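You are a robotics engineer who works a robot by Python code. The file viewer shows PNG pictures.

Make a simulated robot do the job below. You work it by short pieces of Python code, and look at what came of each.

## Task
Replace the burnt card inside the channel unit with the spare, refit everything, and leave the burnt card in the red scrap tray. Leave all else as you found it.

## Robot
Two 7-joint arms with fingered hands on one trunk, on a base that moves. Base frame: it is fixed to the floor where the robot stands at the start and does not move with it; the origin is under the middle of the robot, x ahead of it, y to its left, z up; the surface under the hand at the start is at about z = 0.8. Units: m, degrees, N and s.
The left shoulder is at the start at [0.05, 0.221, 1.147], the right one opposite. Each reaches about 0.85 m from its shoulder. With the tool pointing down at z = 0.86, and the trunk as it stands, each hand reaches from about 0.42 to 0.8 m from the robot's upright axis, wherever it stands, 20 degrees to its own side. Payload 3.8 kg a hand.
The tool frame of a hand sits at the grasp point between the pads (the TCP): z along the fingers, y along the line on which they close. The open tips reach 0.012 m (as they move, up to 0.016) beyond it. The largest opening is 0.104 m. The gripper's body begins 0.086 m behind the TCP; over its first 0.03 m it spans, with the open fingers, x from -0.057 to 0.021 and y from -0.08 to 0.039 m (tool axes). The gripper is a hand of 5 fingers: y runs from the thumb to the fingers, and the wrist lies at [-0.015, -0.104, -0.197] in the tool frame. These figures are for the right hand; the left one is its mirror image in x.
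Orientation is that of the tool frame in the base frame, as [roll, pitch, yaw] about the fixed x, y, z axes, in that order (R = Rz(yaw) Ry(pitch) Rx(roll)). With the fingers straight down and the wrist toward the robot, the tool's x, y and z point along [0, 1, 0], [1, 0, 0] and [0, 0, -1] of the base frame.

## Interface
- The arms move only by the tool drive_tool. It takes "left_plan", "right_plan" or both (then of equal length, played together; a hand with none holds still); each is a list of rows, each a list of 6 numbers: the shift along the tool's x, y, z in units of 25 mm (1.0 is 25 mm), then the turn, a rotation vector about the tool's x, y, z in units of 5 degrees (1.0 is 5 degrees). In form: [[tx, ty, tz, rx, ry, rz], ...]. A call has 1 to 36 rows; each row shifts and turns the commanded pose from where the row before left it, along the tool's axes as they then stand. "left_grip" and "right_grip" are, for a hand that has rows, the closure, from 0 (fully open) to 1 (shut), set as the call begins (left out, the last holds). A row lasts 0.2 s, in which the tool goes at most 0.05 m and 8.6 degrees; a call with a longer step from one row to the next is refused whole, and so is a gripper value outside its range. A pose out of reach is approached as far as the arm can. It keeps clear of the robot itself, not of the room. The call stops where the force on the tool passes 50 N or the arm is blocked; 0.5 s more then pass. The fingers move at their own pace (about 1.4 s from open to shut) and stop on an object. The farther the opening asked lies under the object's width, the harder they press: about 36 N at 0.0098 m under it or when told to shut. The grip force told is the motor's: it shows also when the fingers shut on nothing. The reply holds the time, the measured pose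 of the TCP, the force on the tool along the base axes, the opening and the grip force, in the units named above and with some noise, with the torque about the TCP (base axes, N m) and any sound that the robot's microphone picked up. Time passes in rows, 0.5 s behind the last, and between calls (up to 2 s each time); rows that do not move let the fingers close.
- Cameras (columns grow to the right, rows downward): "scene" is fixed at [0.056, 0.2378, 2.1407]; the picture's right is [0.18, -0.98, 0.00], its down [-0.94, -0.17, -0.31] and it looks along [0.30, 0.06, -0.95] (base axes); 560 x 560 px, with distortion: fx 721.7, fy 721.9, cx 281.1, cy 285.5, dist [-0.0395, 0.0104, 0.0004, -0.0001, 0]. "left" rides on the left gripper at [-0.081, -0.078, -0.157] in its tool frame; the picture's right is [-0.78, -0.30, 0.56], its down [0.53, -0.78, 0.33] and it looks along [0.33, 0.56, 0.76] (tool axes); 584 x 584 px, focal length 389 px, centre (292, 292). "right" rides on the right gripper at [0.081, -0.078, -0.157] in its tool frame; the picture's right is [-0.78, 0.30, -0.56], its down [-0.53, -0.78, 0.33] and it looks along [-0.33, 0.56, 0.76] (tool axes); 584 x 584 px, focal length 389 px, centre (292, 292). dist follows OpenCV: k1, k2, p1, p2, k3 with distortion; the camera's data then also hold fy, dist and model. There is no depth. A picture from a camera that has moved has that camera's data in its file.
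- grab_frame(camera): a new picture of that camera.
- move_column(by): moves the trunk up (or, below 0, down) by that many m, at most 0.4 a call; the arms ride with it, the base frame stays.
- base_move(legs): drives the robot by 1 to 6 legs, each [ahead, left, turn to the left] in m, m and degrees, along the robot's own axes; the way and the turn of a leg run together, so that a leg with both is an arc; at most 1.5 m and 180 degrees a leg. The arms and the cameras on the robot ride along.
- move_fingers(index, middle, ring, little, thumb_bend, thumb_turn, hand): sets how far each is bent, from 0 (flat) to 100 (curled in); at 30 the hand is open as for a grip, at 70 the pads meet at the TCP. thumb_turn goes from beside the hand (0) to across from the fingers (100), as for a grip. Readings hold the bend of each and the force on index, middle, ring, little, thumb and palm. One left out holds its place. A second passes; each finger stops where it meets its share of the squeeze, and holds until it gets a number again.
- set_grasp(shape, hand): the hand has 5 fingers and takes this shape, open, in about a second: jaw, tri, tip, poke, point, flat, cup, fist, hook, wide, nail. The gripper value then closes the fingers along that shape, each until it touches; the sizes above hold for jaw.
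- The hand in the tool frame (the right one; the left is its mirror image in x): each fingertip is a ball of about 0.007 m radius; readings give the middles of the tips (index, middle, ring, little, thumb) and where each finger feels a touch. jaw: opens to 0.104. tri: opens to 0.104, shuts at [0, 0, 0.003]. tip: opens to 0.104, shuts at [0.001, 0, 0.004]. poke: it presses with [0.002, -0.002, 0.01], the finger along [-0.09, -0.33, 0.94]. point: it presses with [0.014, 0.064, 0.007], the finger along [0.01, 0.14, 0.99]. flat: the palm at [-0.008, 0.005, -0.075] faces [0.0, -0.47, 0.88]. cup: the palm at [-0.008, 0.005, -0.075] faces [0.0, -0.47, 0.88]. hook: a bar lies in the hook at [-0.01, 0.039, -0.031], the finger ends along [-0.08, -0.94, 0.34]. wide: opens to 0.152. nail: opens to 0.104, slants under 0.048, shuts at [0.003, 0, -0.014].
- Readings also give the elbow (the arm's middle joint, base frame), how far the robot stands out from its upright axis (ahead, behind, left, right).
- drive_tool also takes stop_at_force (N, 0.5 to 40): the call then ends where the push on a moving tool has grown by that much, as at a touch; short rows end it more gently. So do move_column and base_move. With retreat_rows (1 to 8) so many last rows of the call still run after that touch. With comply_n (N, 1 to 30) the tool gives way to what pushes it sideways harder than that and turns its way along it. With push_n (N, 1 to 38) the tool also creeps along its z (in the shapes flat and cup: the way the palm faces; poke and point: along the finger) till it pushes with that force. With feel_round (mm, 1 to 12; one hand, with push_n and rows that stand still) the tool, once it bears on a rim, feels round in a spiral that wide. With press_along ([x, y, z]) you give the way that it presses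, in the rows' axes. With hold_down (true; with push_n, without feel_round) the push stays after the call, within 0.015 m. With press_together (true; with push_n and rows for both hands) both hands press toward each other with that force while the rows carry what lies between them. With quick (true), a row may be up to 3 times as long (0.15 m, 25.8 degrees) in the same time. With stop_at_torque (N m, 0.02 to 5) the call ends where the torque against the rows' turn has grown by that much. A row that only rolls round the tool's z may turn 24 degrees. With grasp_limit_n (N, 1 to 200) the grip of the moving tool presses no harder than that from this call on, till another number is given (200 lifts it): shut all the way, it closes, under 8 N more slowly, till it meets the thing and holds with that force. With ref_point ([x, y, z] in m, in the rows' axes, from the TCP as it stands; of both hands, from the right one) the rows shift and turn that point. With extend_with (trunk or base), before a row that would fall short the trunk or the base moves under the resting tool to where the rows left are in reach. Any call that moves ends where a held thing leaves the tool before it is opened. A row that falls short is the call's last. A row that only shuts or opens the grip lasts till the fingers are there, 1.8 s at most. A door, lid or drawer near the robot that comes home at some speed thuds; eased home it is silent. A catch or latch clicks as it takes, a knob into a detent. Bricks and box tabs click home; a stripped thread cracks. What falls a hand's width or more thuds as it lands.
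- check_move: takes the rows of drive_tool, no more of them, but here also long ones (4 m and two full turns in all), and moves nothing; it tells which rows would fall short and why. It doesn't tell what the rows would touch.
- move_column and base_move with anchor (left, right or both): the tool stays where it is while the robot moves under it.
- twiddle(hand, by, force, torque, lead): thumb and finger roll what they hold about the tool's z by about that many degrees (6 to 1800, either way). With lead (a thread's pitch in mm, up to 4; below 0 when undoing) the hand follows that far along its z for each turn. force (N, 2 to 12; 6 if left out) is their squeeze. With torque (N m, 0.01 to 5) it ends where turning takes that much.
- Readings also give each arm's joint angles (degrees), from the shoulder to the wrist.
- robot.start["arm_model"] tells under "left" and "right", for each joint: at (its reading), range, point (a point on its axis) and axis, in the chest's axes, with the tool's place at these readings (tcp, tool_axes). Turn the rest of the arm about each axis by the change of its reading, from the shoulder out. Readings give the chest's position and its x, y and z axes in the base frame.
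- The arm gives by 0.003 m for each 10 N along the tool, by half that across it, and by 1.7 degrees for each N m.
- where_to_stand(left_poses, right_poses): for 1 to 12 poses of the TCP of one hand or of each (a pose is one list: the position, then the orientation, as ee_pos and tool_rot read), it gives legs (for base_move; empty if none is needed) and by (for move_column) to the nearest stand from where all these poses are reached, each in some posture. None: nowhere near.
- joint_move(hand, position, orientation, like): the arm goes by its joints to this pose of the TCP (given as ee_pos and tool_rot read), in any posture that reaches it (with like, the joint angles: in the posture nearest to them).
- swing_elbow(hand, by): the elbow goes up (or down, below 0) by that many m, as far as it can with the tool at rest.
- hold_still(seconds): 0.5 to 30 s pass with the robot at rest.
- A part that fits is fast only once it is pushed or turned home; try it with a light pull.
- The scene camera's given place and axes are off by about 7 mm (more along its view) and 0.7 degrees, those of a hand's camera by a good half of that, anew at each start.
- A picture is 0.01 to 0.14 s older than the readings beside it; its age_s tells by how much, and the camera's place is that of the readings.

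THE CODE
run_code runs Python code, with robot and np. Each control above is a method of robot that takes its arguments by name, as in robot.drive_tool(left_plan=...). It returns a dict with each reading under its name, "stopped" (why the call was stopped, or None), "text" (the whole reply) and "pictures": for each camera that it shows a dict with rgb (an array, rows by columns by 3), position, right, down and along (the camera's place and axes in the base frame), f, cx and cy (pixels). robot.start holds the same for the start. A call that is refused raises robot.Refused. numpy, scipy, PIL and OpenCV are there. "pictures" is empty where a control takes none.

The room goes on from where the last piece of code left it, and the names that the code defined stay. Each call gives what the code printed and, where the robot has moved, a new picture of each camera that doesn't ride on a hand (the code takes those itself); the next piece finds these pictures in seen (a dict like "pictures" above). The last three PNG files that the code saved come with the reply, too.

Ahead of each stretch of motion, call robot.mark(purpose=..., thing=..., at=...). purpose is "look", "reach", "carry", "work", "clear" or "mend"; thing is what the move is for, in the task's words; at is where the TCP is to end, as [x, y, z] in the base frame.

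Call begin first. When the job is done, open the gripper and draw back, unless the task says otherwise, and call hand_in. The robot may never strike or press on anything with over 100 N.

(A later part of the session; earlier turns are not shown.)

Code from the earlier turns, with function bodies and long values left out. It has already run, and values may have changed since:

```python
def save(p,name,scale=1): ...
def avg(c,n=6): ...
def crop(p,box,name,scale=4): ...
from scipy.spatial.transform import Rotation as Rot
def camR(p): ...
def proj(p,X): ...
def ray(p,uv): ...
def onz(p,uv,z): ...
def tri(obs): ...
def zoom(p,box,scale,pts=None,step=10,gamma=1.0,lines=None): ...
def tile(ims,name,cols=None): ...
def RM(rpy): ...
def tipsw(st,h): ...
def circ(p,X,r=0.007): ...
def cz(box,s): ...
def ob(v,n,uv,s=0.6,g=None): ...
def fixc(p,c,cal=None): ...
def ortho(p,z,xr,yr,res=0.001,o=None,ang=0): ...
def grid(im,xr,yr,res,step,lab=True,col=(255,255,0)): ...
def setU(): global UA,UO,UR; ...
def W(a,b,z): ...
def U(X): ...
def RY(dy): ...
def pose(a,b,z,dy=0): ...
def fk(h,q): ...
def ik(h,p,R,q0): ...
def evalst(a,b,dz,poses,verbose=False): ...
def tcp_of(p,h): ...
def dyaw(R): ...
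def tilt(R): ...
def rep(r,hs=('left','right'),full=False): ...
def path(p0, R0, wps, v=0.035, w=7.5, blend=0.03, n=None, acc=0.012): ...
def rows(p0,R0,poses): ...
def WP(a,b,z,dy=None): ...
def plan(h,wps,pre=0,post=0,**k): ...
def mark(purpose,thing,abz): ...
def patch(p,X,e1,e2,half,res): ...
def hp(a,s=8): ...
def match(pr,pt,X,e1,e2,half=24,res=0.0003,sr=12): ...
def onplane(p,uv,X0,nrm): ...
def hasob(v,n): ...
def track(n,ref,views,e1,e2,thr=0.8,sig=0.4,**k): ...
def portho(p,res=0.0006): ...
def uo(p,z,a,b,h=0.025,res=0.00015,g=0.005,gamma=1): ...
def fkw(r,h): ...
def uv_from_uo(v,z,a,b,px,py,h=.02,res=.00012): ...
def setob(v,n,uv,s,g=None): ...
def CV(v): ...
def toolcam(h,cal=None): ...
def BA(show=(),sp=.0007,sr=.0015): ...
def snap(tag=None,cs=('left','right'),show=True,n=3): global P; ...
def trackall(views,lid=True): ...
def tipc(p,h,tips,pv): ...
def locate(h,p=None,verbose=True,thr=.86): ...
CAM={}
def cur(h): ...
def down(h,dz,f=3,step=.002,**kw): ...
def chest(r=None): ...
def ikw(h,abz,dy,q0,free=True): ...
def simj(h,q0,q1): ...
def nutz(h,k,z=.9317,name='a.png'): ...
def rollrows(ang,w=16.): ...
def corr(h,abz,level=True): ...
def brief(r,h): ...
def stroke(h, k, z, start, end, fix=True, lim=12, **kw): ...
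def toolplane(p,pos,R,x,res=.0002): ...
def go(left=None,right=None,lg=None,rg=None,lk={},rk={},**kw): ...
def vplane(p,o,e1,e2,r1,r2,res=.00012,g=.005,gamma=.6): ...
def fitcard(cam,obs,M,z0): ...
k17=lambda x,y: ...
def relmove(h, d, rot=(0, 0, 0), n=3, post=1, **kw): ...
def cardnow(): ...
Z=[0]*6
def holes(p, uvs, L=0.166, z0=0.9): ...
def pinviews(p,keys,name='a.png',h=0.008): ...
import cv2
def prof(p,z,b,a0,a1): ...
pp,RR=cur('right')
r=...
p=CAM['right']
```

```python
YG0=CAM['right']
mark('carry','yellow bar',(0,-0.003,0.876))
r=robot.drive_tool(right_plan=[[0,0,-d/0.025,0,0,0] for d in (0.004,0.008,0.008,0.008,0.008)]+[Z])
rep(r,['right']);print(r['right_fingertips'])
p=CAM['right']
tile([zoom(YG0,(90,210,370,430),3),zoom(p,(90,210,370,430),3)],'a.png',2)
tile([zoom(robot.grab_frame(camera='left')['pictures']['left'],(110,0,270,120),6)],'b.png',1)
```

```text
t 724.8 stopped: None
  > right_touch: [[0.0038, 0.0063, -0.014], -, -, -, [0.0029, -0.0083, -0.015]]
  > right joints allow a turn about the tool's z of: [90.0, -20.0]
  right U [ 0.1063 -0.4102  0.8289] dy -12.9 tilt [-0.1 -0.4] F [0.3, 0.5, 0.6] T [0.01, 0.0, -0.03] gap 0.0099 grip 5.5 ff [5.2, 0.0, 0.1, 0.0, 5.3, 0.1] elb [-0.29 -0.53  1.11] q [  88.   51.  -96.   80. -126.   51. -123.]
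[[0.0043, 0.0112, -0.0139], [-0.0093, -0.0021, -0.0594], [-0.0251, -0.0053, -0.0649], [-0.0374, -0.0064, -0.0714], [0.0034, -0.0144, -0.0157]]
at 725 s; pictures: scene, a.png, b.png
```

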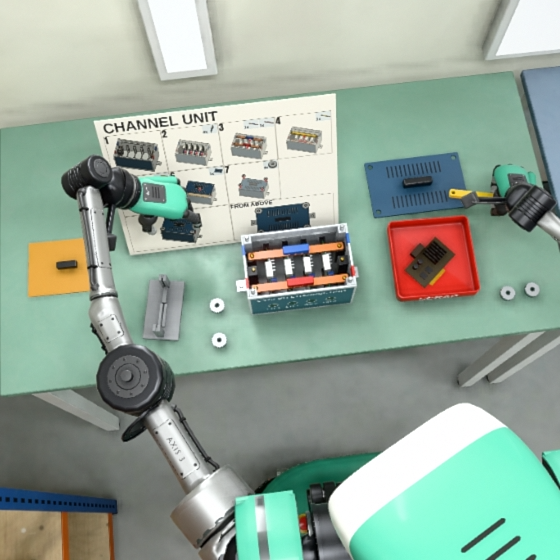

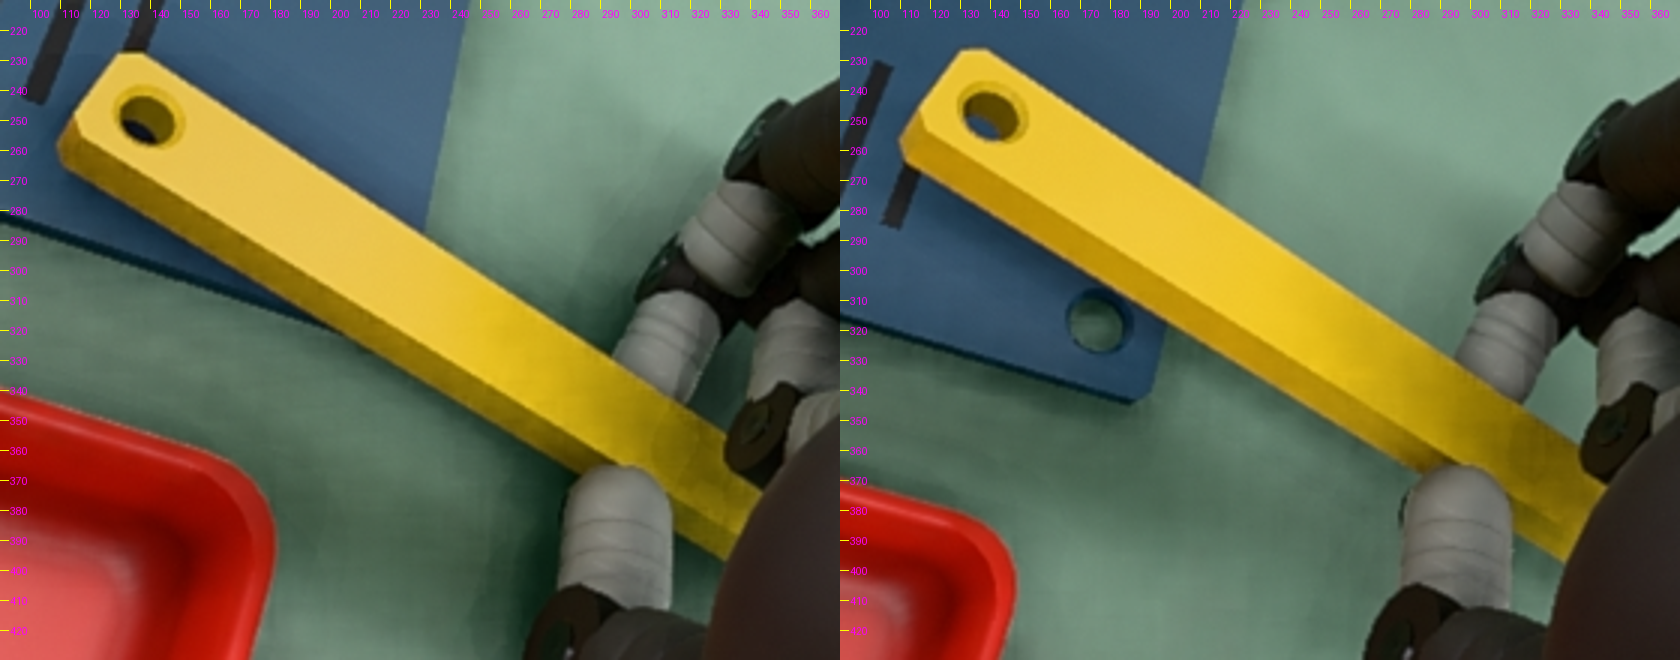

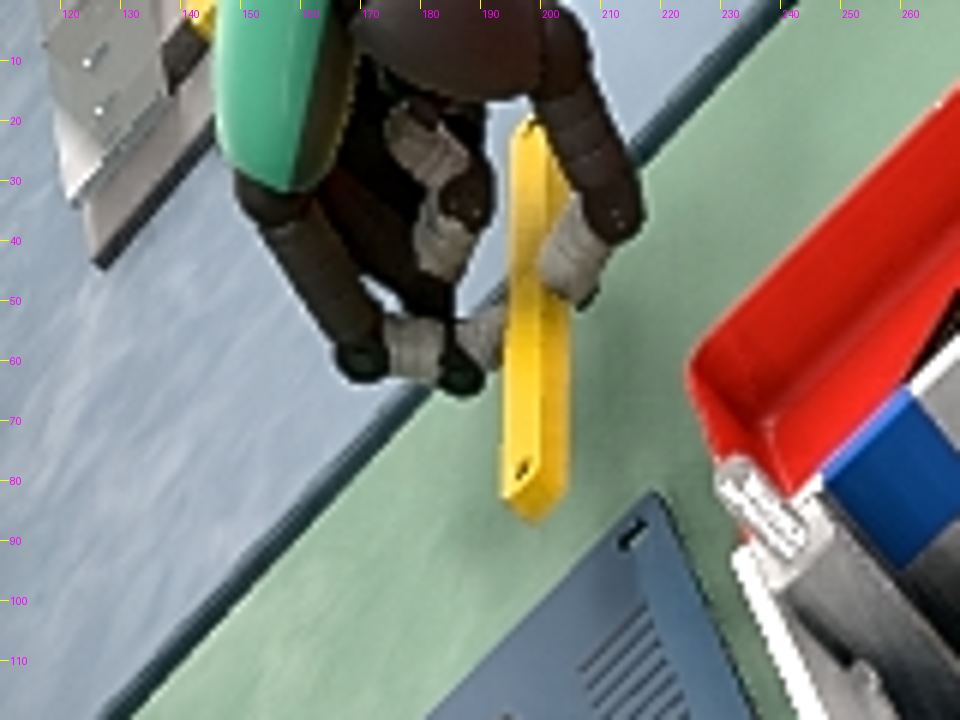

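```python
YG1=CAM['right']
r=go(right=[WP(0.1,-0.4,0.9,-11),WP(0.015,-0.25,0.95,-3),WP(0.0,-0.02,0.952,0),WP(0.0,-0.001,0.913,0)],rk=dict(post=3))
print(r['right_fingertips'])
locate('right');locate('left')
pr,pl_=CAM['right'],CAM['left']
save(pr,'r.png',1.5)
tile([zoom(pl_,(220,0,420,200),5)],'b.png',1)
tile([zoom(YG1,(90,210,370,430),3),zoom(pr,(90,210,370,430),3)],'a.png',2)
```

```text
t 729.1 stopped: None
  > left_mean force: [0.25, -0.07, -0.05]
  > right_mean force: [0.17, 0.12, -0.25]
  > right_touch: [[0.0032, 0.0058, -0.0139], -, -, -, [0.0019, -0.0083, -0.0149]]
  > right joints allow a turn about the tool's z of: [70.0, -60.0]
  right U [-0.0023 -0.0014  0.9132] dy -0.1 tilt [0.4 0.3] F [0.2, 0.1, -0.4] T [0.05, 0.03, 0.0] gap 0.0091 grip 5.3 ff [6.0, 0.0, 0.0, 0.0, 6.0, 0.0] elb [-0.2  -0.33  1.13] q [  96.    8.  -94.   87. -129.   80.  -96.]
[[0.0045, 0.0095, -0.0136], [-0.0093, -0.0021, -0.0594], [-0.0251, -0.0046, -0.0658], [-0.0372, -0.0057, -0.0714], [0.0023, -0.0138, -0.0152]]
  loc right [-0.0023 -0.0014  0.9132] dy -0.15 [0.37 0.26] n 10 rms 0.13 raw [-0.002  -0.0025  0.9145]
  loc left [0.0753 0.2149 0.9539] dy -90.16 [-0.1  0.1] n 6 rms 0.13 raw [0.0773 0.2143 0.9552]
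at 729 s; pictures: scene, r.png, b.png, a.png
```

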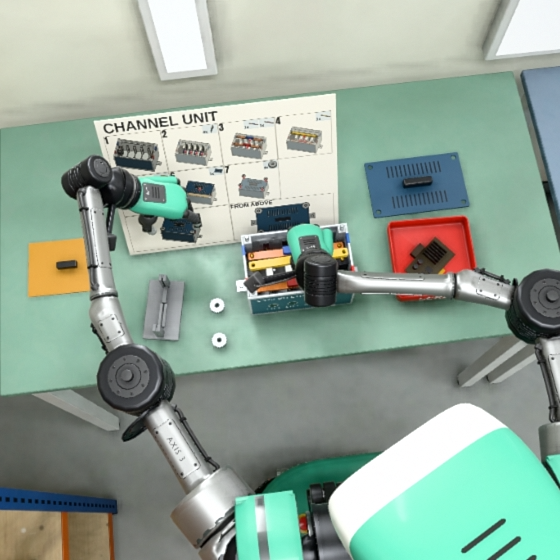

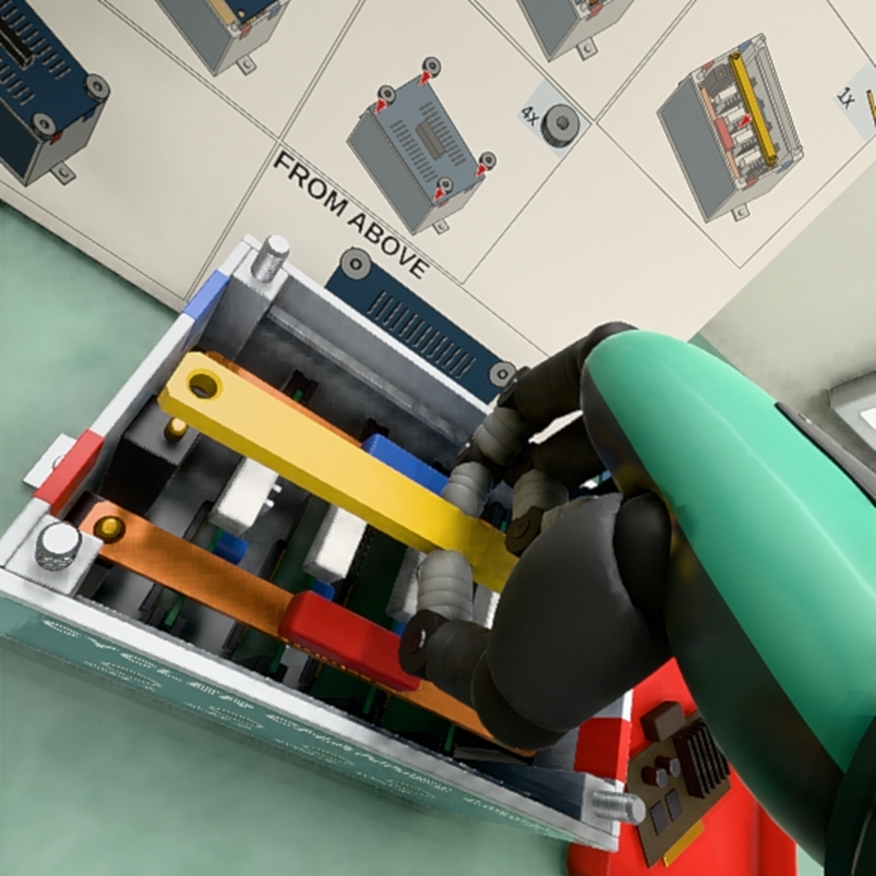

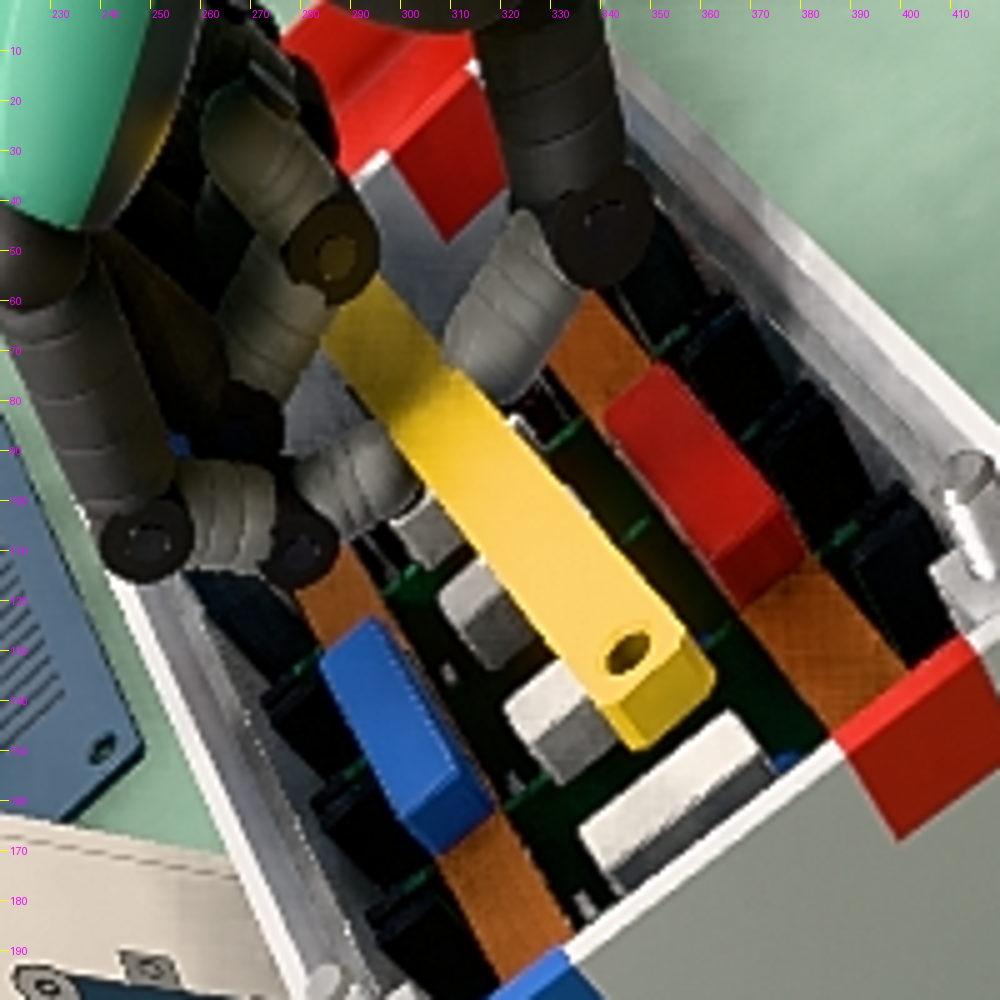

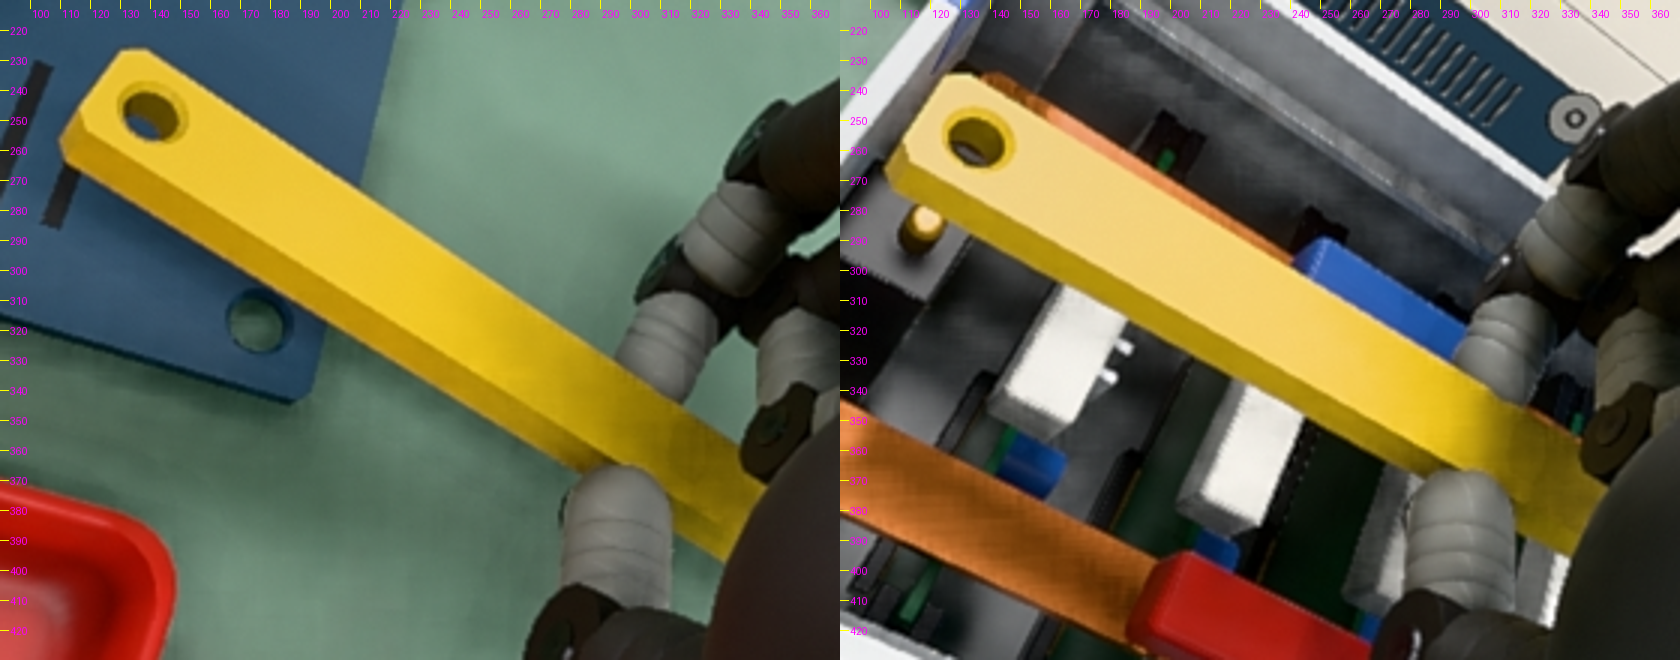

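```python
from scipy.optimize import least_squares
from PIL import Image,ImageDraw
YL_,YW_,YH_=0.090,0.0073,0.008
def ypose(x):
    return np.array(x[:3]),Rot.from_rotvec(np.radians(x[3:6])).as_matrix()
def ypt(x,l):
    c,R=ypose(x); return W(*(c+R@np.array(l)))
def samp(im,uv):
    uv=np.asarray(uv,np.float32)
    return cv2.remap(im,uv[:,0].reshape(-1,1),uv[:,1].reshape(-1,1),cv2.INTER_CUBIC)[:,0]
def yedges():
    E=[]
    for b in np.linspace(0.014,0.085,14):
        E+=[('right',(YW_,b,0),(0,1,0)),('right',(-YW_,b,0),(0,1,0)),('right',(-YW_,b,-YH_),(0,1,0))]
    for a in np.linspace(-0.004,0.004,4): E+=[('right',(a,YL_,0),(1,0,0)),('left',(a,YL_,0),(1,0,0))]
    for b in list(np.linspace(0.015,0.085,10))+list(np.linspace(-0.055,-0.025,6)):
        E+=[('left',(YW_,b,0),(0,1,0)),('left',(-YW_,b,0),(0,1,0))]
    return E
def yfit(cams,x0,E=None,rads=(5,3,2,1.5),name='a.png'):
    E=E or yedges(); x=np.array(x0,float)
    ims={k:cv2.GaussianBlur(np.asarray(c['rgb']).astype(np.float32),(0,0),0.6) for k,c in cams.items()}
    for rad in rads:
        obs=[]
        for k,l,d in E:
            if k not in cams: continue
            c=cams[k]; u=np.array(proj(c,ypt(x,l))).ravel(); u2=np.array(proj(c,ypt(x,np.array(l)+0.001*np.array(d)))).ravel()
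            t=(u2-u)/np.linalg.norm(u2-u); n=np.array([-t[1],t[0]])
            ss=np.arange(-rad,rad+.01,0.2)
            v=sum(samp(ims[k],u+ss[:,None]*n+o*t) for o in (-1,0,1))/3
            f=0.5*v[:,0]+0.5*v[:,1]-0.6*v[:,2]
            g=np.abs(np.gradient(f)); i=int(np.argmax(g))
            if 0<i<len(g)-1 and g[i]>1.2: obs.append((k,l,n,u+ss[i]*n))
        res=lambda y: np.array([n@(np.array(proj(cams[k],ypt(y,l))).ravel()-q) for k,l,n,q in obs])
        sol=least_squares(res,x,loss='soft_l1',f_scale=0.3,x_scale=[.001]*3+[1]*3); x=sol.x
    rr=res(x); print('n',len(obs),'med',np.median(np.abs(rr)).round(2),'x',x.round(4))
    for nm,b in (('L',0.083),('R',-0.083)): print(' hole',nm,'bottom',U(ypt(x,(0,b,-YH_))).round(4))
    out=[]
    for k,c in cams.items():
        uv=np.array([np.array(proj(c,ypt(x,l))).ravel() for kk,l,d in E if kk==k]); lo=(uv.min(0)-20).astype(int).clip(0); hi=(uv.max(0)+20).astype(int)
        sc=4 if k=='right' else 6
        im=Image.fromarray(np.asarray(c['rgb'])).crop((*lo,*hi)); im=im.resize((im.width*sc,im.height*sc),Image.BICUBIC); dr=ImageDraw.Draw(im)
        for u in uv:
            q=(u-lo+0.5)*sc; dr.ellipse((q[0]-2,q[1]-2,q[0]+2,q[1]+2),fill=(255,0,255))
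        for b in (0.083,-0.083):
            q=(np.array(proj(c,ypt(x,(0,b,0)))).ravel()-lo+0.5)*sc; dr.ellipse((q[0]-3,q[1]-3,q[0]+3,q[1]+3),fill=(0,255,255))
        out.append(im)
    tile(out,name,2)
    return x
hl=tri([(pr,(135.7,257.3)),(pl_,(345,130.3))]); print(hl)
hl=U(np.array(hl[0] if isinstance(hl,tuple) else hl)); print(hl)
c0=np.array([-0.003,hl[1]-0.083,0.9315]); d=hl-c0
x0=[*c0,np.degrees(d[2]/0.083),3,np.degrees(-d[0]/0.083)]
YX=yfit({'right':pr,'left':pl_},x0)
```

```text
(array([0.469 , 0.3789, 0.9352]), [array([ 0.3, -0.2]), array([ 0.2, -0. ])])
[-0.0068  0.0823  0.9352]
n 70 med 0.15 x [-0.0032 -0.0002  0.9326  2.4337  3.9092  2.642 ]
 hole L bottom [-0.0074  0.0829  0.9283]
 hole R bottom [-0.     -0.0827  0.921 ]
at 729 s; pictures: a.png
```

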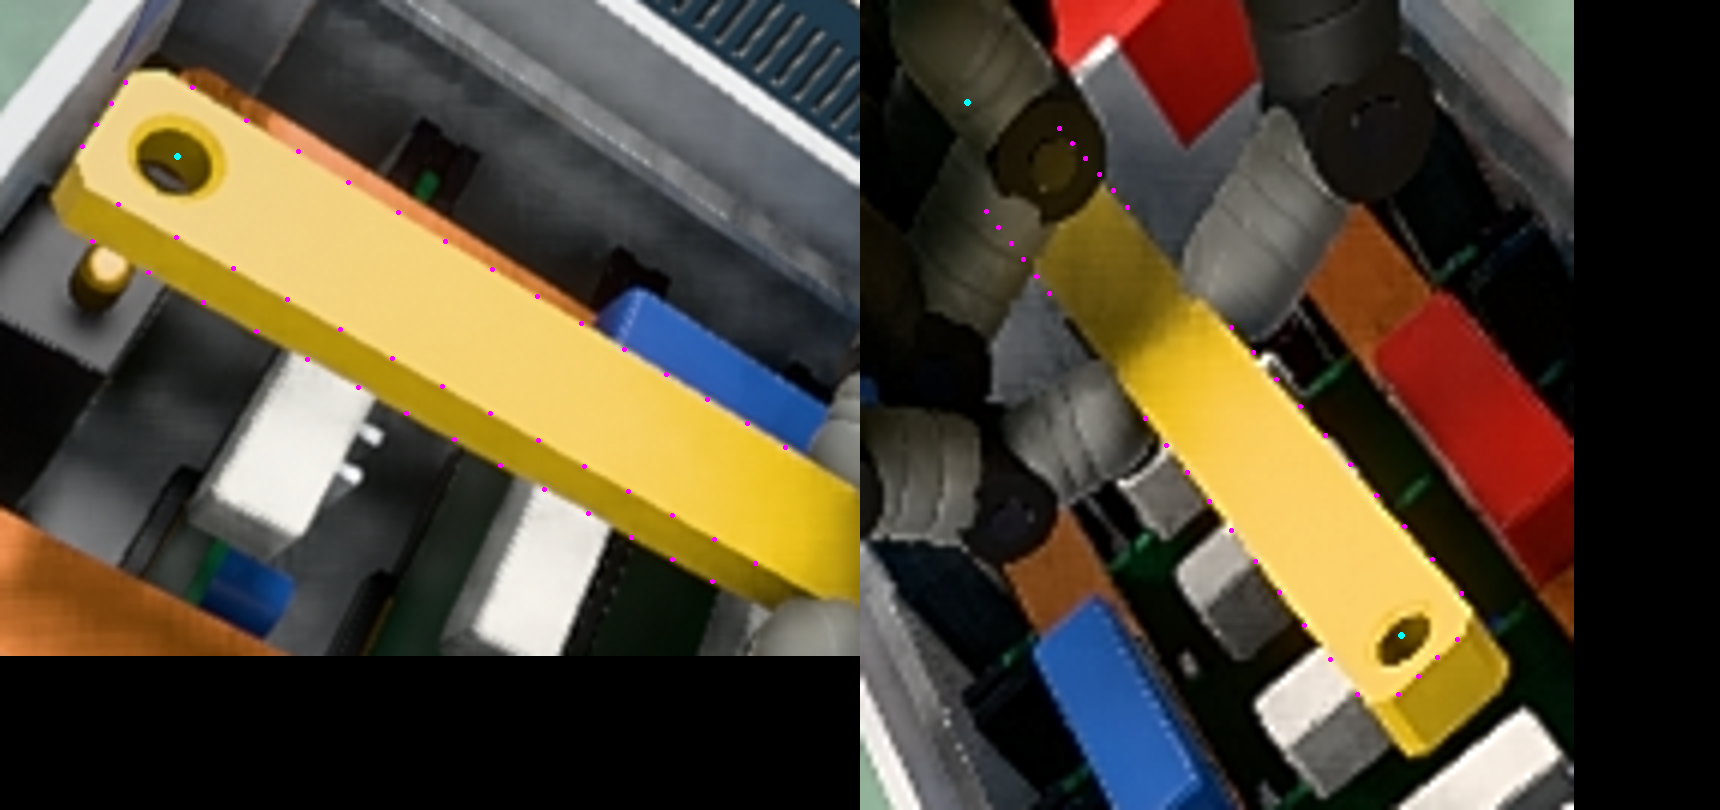

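```python
def ymove(x,tgt,rot=(0,0,0),n=6,post=3,**kw):
    c,R=ypose(x); t=U(cur('right')[0])
    Rd=Rot.from_rotvec(np.radians(rot)).as_matrix()@R.T
    tn=np.array(tgt)-Rd@(c-t)
    mark('carry','yellow bar',tuple(tn))
    r=relmove('right',tuple(tn-t),tuple(np.degrees(Rot.from_matrix(Rd).as_rotvec())),n=n,post=post,**kw)
    return r
def yedges2():
    E=[]
    for b in np.linspace(0.014,0.085,14):
        E+=[('right',(YW_,b,0),(0,1,0)),('right',(-YW_,b,0),(0,1,0)),('right',(-YW_,b,-YH_),(0,1,0))]
    for a in np.linspace(-0.004,0.004,6): E+=[('right',(a,YL_,0),(1,0,0))]
    for b in list(np.linspace(0.015,0.068,10))+list(np.linspace(-0.04,-0.022,4)):
        E+=[('left',(YW_,b,0),(0,1,0)),('left',(-YW_,b,0),(0,1,0))]
    return E
r=ymove(YX,(0,0,0.9055))
locate('right');locate('left')
pr,pl_=CAM['right'],CAM['left']
YX=yfit({'right':pr,'left':pl_},[0,0,0.9055,0,0,0],yedges2(),rads=(7,4,2,1.5))
pinviews(pr,['FL','BL','YL'],'b.png',h=0.007)
```

```text
t 731.0 stopped: None
  > left_mean force: [0.29, -0.07, 0.01]
  > right_mean force: [-0.18, 0.18, -0.37]
  > right_touch: [[0.0044, 0.0056, -0.0137], -, -, -, [0.0033, -0.0078, -0.0145]]
  > right joints allow a turn about the tool's z of: [60.0, -60.0]
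  right U [ 0.0033 -0.0017  0.8871] dy -2.5 tilt [ 4.2 -2.4] F [-1.1, -0.8, -0.2] T [0.0, 0.01, -0.01] gap 0.0085 grip 5.8 ff [5.4, 0.0, 0.0, 0.0, 5.5, 0.1] elb [-0.2  -0.32  1.13] q [  95.    5.  -98.   85. -134.   81.  -91.]
  loc right [ 0.0033 -0.0017  0.8871] dy -2.55 [ 4.25 -2.42] n 12 rms 0.16 raw [ 0.0032 -0.0023  0.8865]
  loc left [0.0753 0.2149 0.954 ] dy -90.17 [-0.1   0.09] n 6 rms 0.14 raw [0.0772 0.2144 0.9552]
n 73 med 0.17 x [ 0.0019  0.0006  0.9051  0.9332 -0.5802  0.7005]
 hole L bottom [0.001  0.0837 0.8984]
 hole R bottom [ 0.003  -0.0823  0.8957]
at 731 s; pictures: scene, a.png, b.png
```

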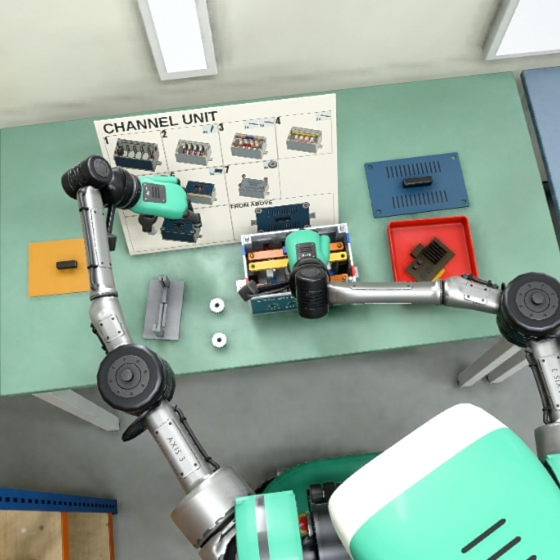

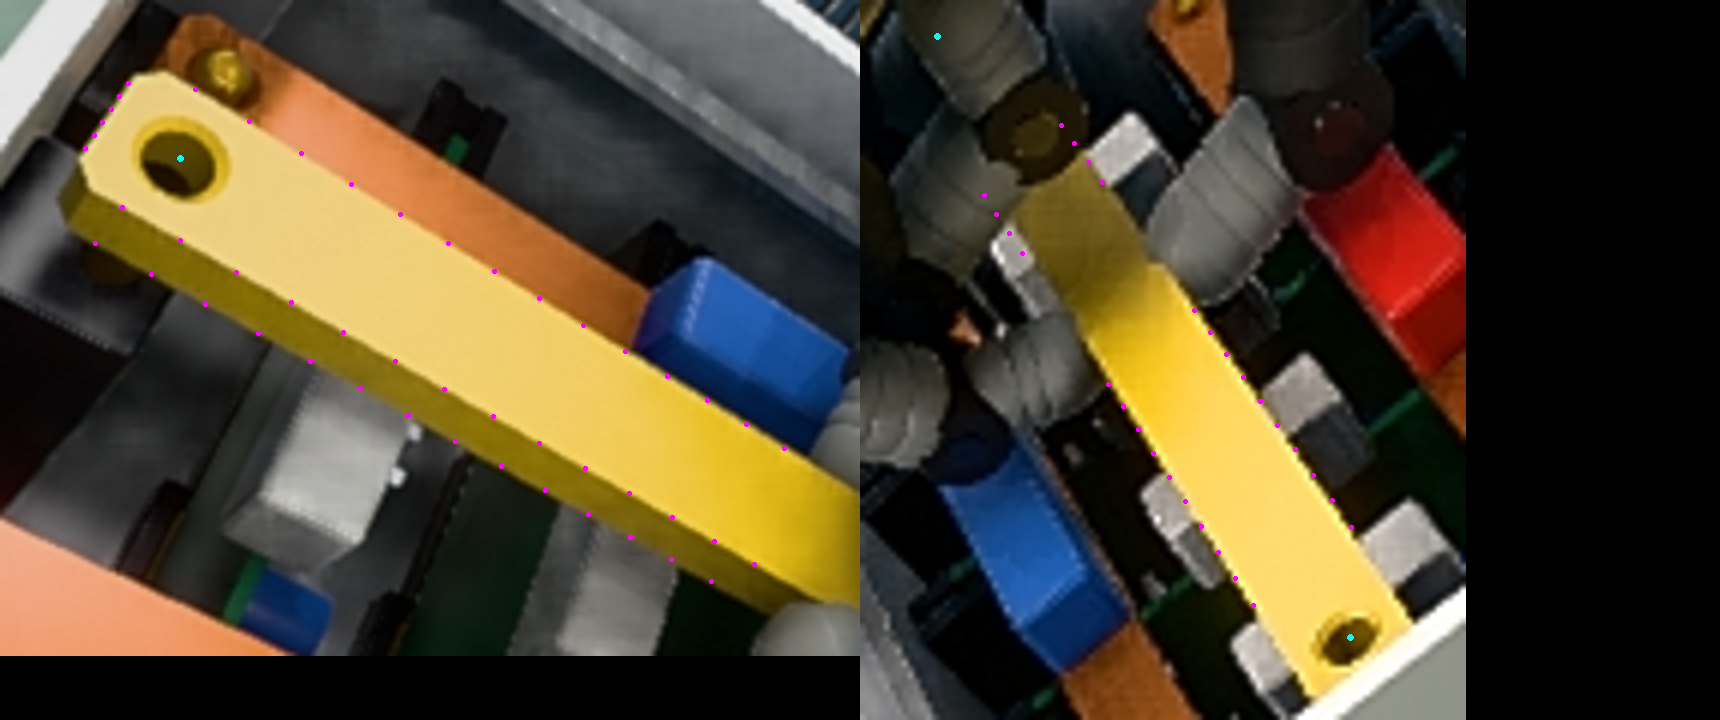

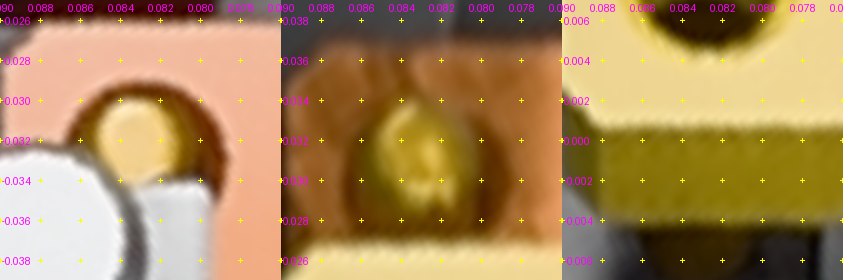

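```python
r=ymove(YX,(0.0003,0,0.9045),n=2,post=3)
locate('right');locate('left')
pr,pl_=CAM['right'],CAM['left']
YX=yfit({'right':pr,'left':pl_},[0,0,0.9045,0,0,0],yedges2(),rads=(5,3,2,1.5))
tile([uo(pl_,0.8797,-0.032,-0.083,0.01,0.00005,0.002,0.7),uo(pl_,0.8797,0.032,-0.083,0.01,0.00005,0.002,0.7),uo(pl_,0.89,-0.032,0.0,0.03,0.00015,0.005,0.7)],'b.png',3)
```

```text
t 732.1 stopped: None
  > left_mean force: [-0.1, -0.15, 0.11]
  > right_mean force: [-0.03, -0.48, -0.6]
  > right_touch: [[0.004, 0.0068, -0.0143], -, -, -, [0.0026, -0.0078, -0.0155]]
  > right joints allow a turn about the tool's z of: [60.0, -60.0]
  right U [ 0.0014 -0.0037  0.8862] dy -3.0 tilt [ 3.5 -3.4] F [0.2, -0.7, -0.6] T [0.02, 0.02, 0.01] gap 0.0086 grip 5.5 ff [5.3, 0.0, 0.0, 0.1, 5.4, 0.0] elb [-0.2  -0.32  1.12] q [  95.    5.  -98.   85. -134.   82.  -91.]
  loc right [ 0.0014 -0.0037  0.8862] dy -2.98 [ 3.48 -3.4 ] n 9 rms 0.21 raw [ 0.0029 -0.0037  0.8861]
  loc left [0.0753 0.2149 0.9539] dy -90.17 [-0.1   0.09] n 6 rms 0.13 raw [0.0773 0.2143 0.9553]
n 71 med 0.19 x [-0.0005 -0.0009  0.9049 -1.03    0.1092 -1.2366]
 hole L bottom [0.0013 0.082  0.8954]
 hole R bottom [-0.0023 -0.084   0.8984]
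at 732 s; pictures: scene, a.png, b.png
```

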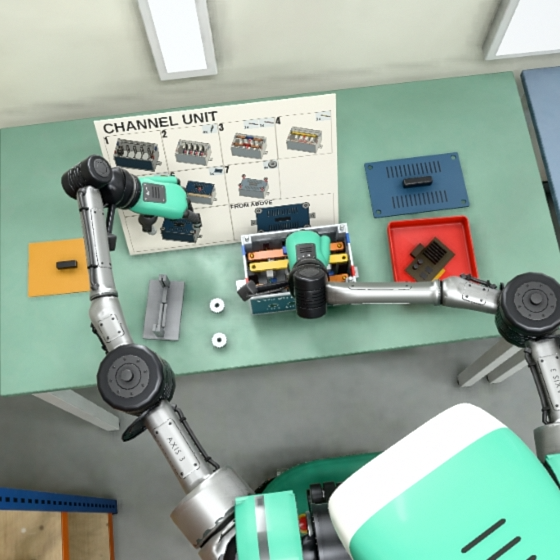

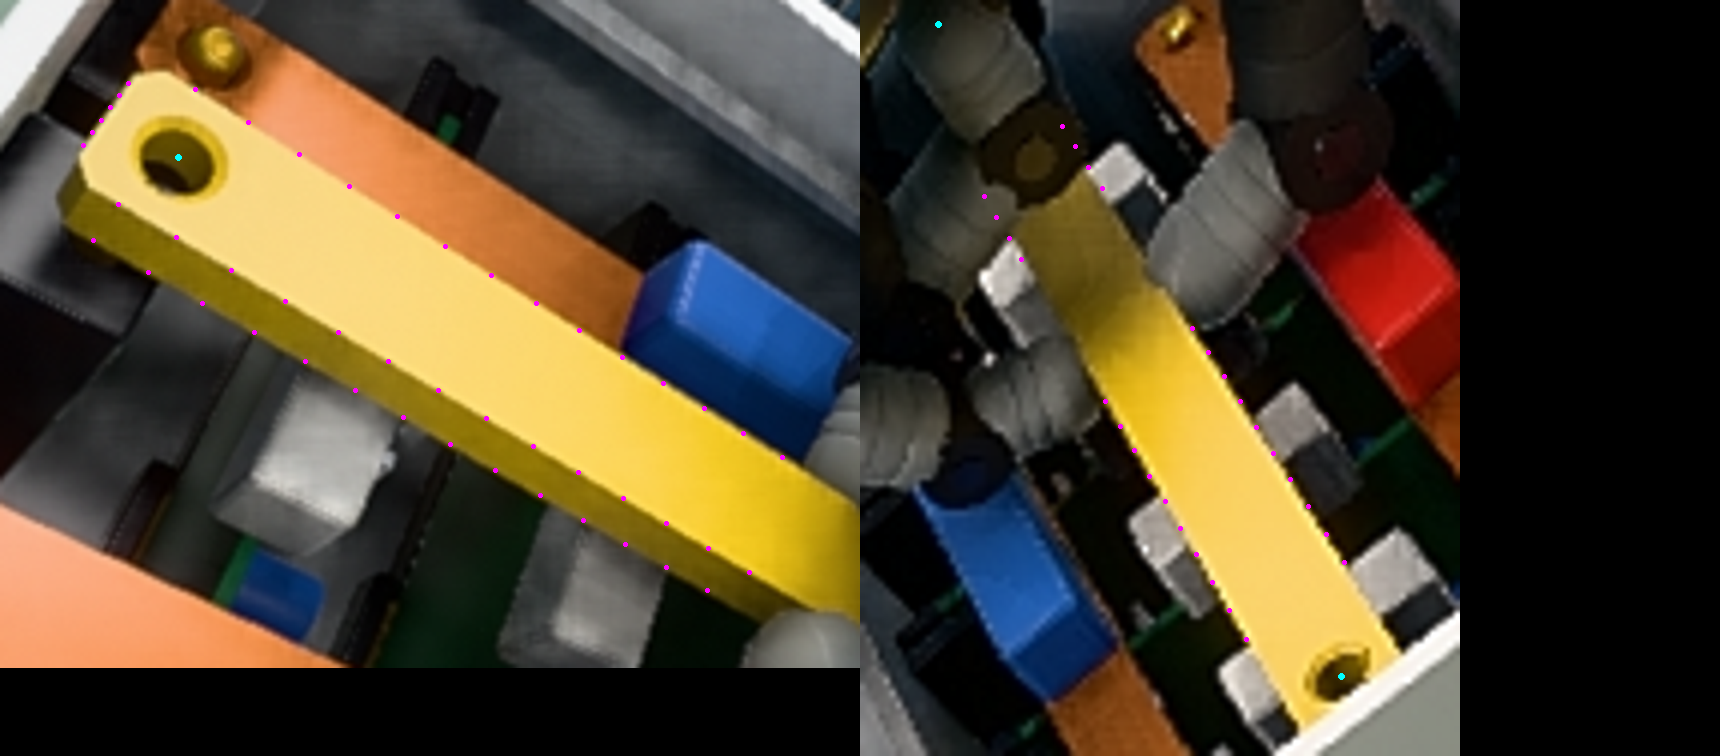

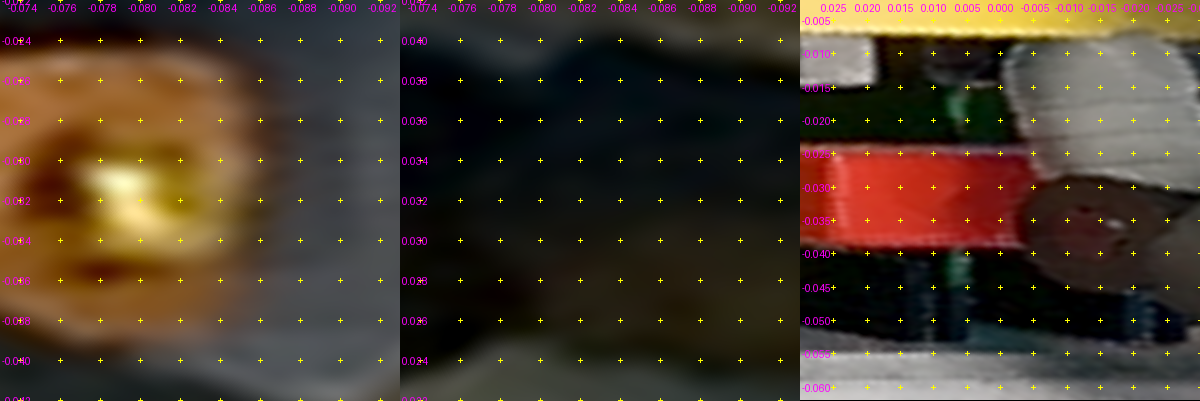

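```python
mark('work','yellow bar',(0.002,-0.003,0.876))
r=relmove('right',(0.0004,0.0008,0),(0,0,0.8),n=1,post=1)
r=robot.drive_tool(right_plan=[list(cur('right')[1].T@np.array([0,0,-0.0013])/0.025)+[0,0,0]]*3+[Z]*2,stop_at_force=3)
rep(r,['right']);print(r['right_fingertips'])
locate('right');locate('left')
pr,pl_=CAM['right'],CAM['left']
YX=yfit({'right':pr,'left':pl_},[0,0,0.901,-1,0,0],yedges2(),rads=(5,3,2,1.5))
```

```text
t 732.6 stopped: None
  > right_touch: [[0.0038, 0.0063, -0.0143], -, -, -, [0.0033, -0.0078, -0.0142]]
  > right joints allow a turn about the tool's z of: [60.0, -60.0]
  right U [ 0.0017 -0.0021  0.8866] dy -2.6 tilt [ 3.5 -3.4] F [-0.2, 0.8, -0.3] T [-0.01, 0.03, 0.02] gap 0.0086 grip 5.8 ff [5.5, 0.0, 0.1, 0.1, 5.4, 0.0] elb [-0.2  -0.32  1.12] q [  95.    4.  -98.   84. -134.   82.  -92.]
t 734.1 stopped: None
  > left_mean force: [-0.27, 0.07, -0.2]
  > right_mean force: [-0.43, -0.02, -0.45]
  > right_touch: [[0.0043, 0.0058, -0.0132], -, -, -, [0.0024, -0.0076, -0.0153]]
  > right joints allow a turn about the tool's z of: [60.0, -60.0]
  right U [ 0.0011 -0.0023  0.8828] dy -2.5 tilt [ 3.6 -3.3] F [-0.4, 0.6, -0.6] T [-0.01, 0.0, 0.01] gap 0.0086 grip 6.1 ff [5.5, 0.1, 0.0, 0.1, 5.3, 0.1] elb [-0.2  -0.32  1.12] q [  94.    5.  -98.   85. -134.   81.  -92.]
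[[0.0045, 0.0095, -0.0136], [-0.0093, -0.0021, -0.0594], [-0.0251, -0.0046, -0.0658], [-0.0372, -0.0057, -0.0714], [0.0023, -0.0138, -0.0152]]
  loc right [ 0.0011 -0.0023  0.8828] dy -2.47 [ 3.59 -3.34] n 7 rms 0.17 raw [ 0.0012 -0.0045  0.8826]
  loc left [0.0753 0.2149 0.9539] dy -90.17 [-0.1   0.09] n 6 rms 0.13 raw [0.0772 0.2144 0.9553]
n 72 med 0.18 x [-0.0005  0.0004  0.9009 -0.4462 -0.5981 -0.548 ]
 hole L bottom [0.0004 0.0833 0.8923]
 hole R bottom [-0.0012 -0.0827  0.8936]
at 734 s; pictures: scene, a.png
```

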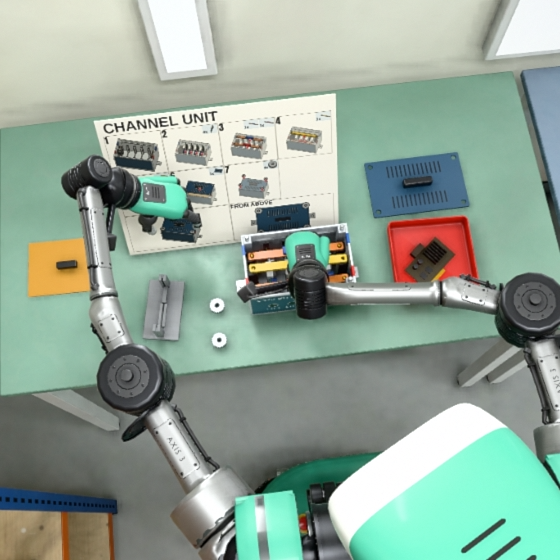

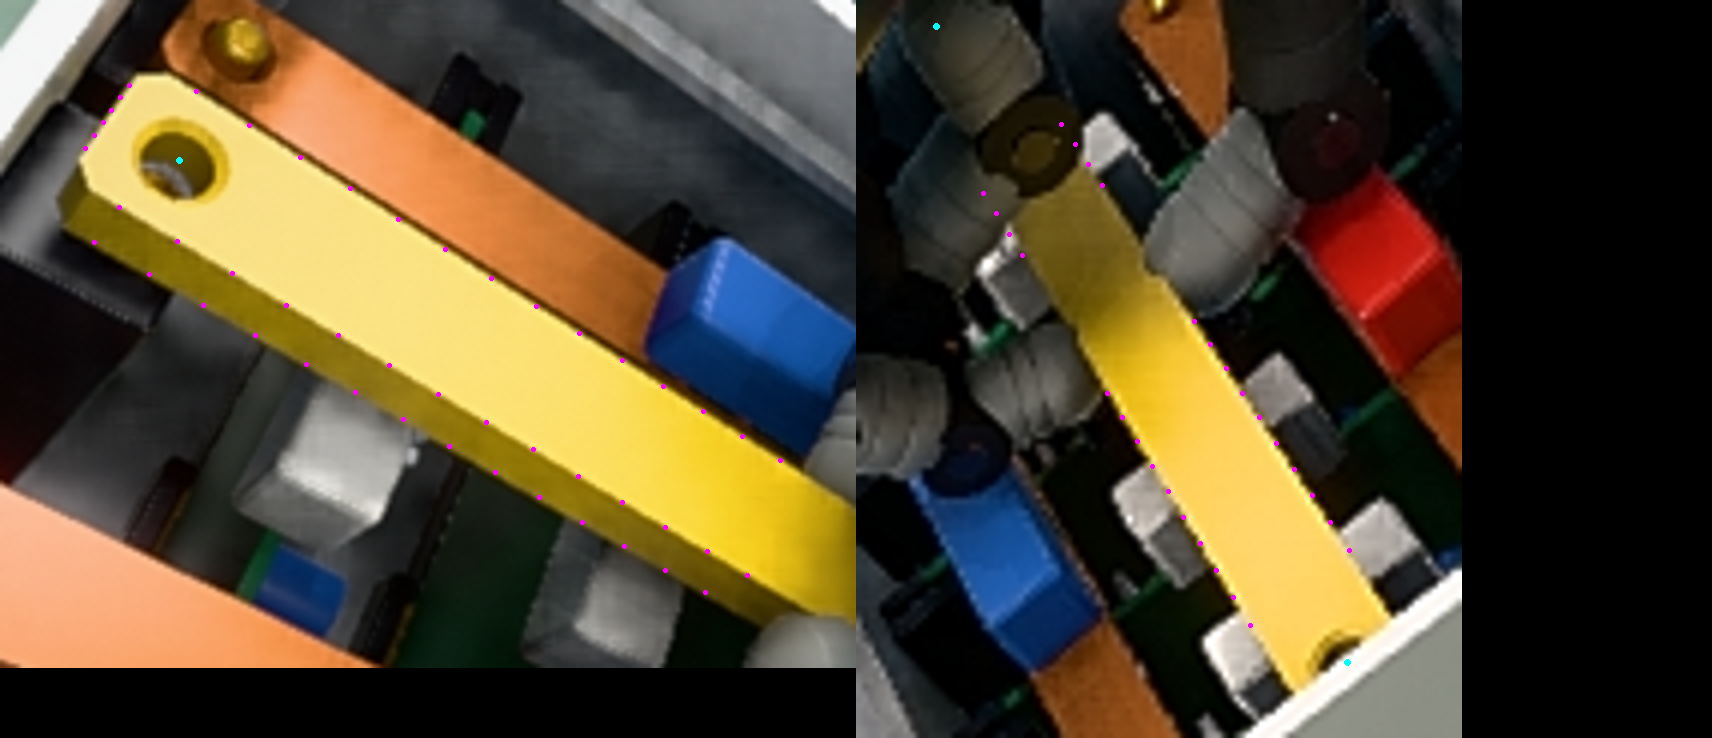

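```python
Rt=cur('right')[1]
row=lambda d: list(Rt.T@(UR@np.array(d))/0.025)+[0,0,0]
r=robot.drive_tool(right_plan=[row((0.0007,-0.0002,-0.0004))]+[row((0,0,-0.0013))]*6+[Z],stop_at_force=3)
rep(r,['right']);print(r['right_fingertips'])
locate('right');locate('left')
pr,pl_=CAM['right'],CAM['left']
E=[e for e in yedges2() if not(e[0]=='left' and e[1][1]>0.06)]
zt=U(cur('right')[0])[2]+0.018
YX=yfit({'right':pr,'left':pl_},[0,0,zt,0,0,0],E,rads=(5,3,2,1.5))
```

```text
t 735.5 stopped: stopped in row 5 (right hand): the force on the tool changed by as much as was asked; the commanded pose now lies on the row's line, as far along as the tool got
  > right_touch: [[0.0036, 0.0061, -0.0154], -, -, -, [0.0014, -0.0117, -0.0143]]
  > right joints allow a turn about the tool's z of: [60.0, -60.0]
  > stopped in row 5 (right hand): the force on the tool changed by as much as was asked; the commanded pose now lies on the row's line, as far along as the tool got
  right U [ 0.0022 -0.0022  0.881 ] dy -2.4 tilt [ 3.5 -3.4] F [-0.3, -0.5, 0.5] T [0.0, 0.03, 0.03] gap 0.0086 grip 5.8 ff [6.0, 0.0, 0.1, 0.1, 7.2, 0.0] elb [-0.2  -0.32  1.13] q [  94.    4.  -98.   84. -134.   81.  -92.]
[[0.0045, 0.0095, -0.0136], [-0.0093, -0.0021, -0.0594], [-0.0251, -0.0046, -0.0658], [-0.0372, -0.0057, -0.0714], [0.0023, -0.0138, -0.0152]]
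  loc right [ 0.0022 -0.0022  0.881 ] dy -2.44 [ 3.53 -3.36] n 7 rms 0.14 raw [ 0.0019 -0.0035  0.88  ]
  loc left [0.0752 0.2148 0.9538] dy -90.17 [-0.1  0.1] n 6 rms 0.13 raw [0.0771 0.2143 0.9552]
n 68 med 0.15 x [ 0.0005  0.0003  0.8997  0.5665  0.5415 -0.2757]
 hole L bottom [0.0008 0.0834 0.8925]
 hole R bottom [-0.     -0.0826  0.8909]
at 736 s; pictures: scene, a.png
```

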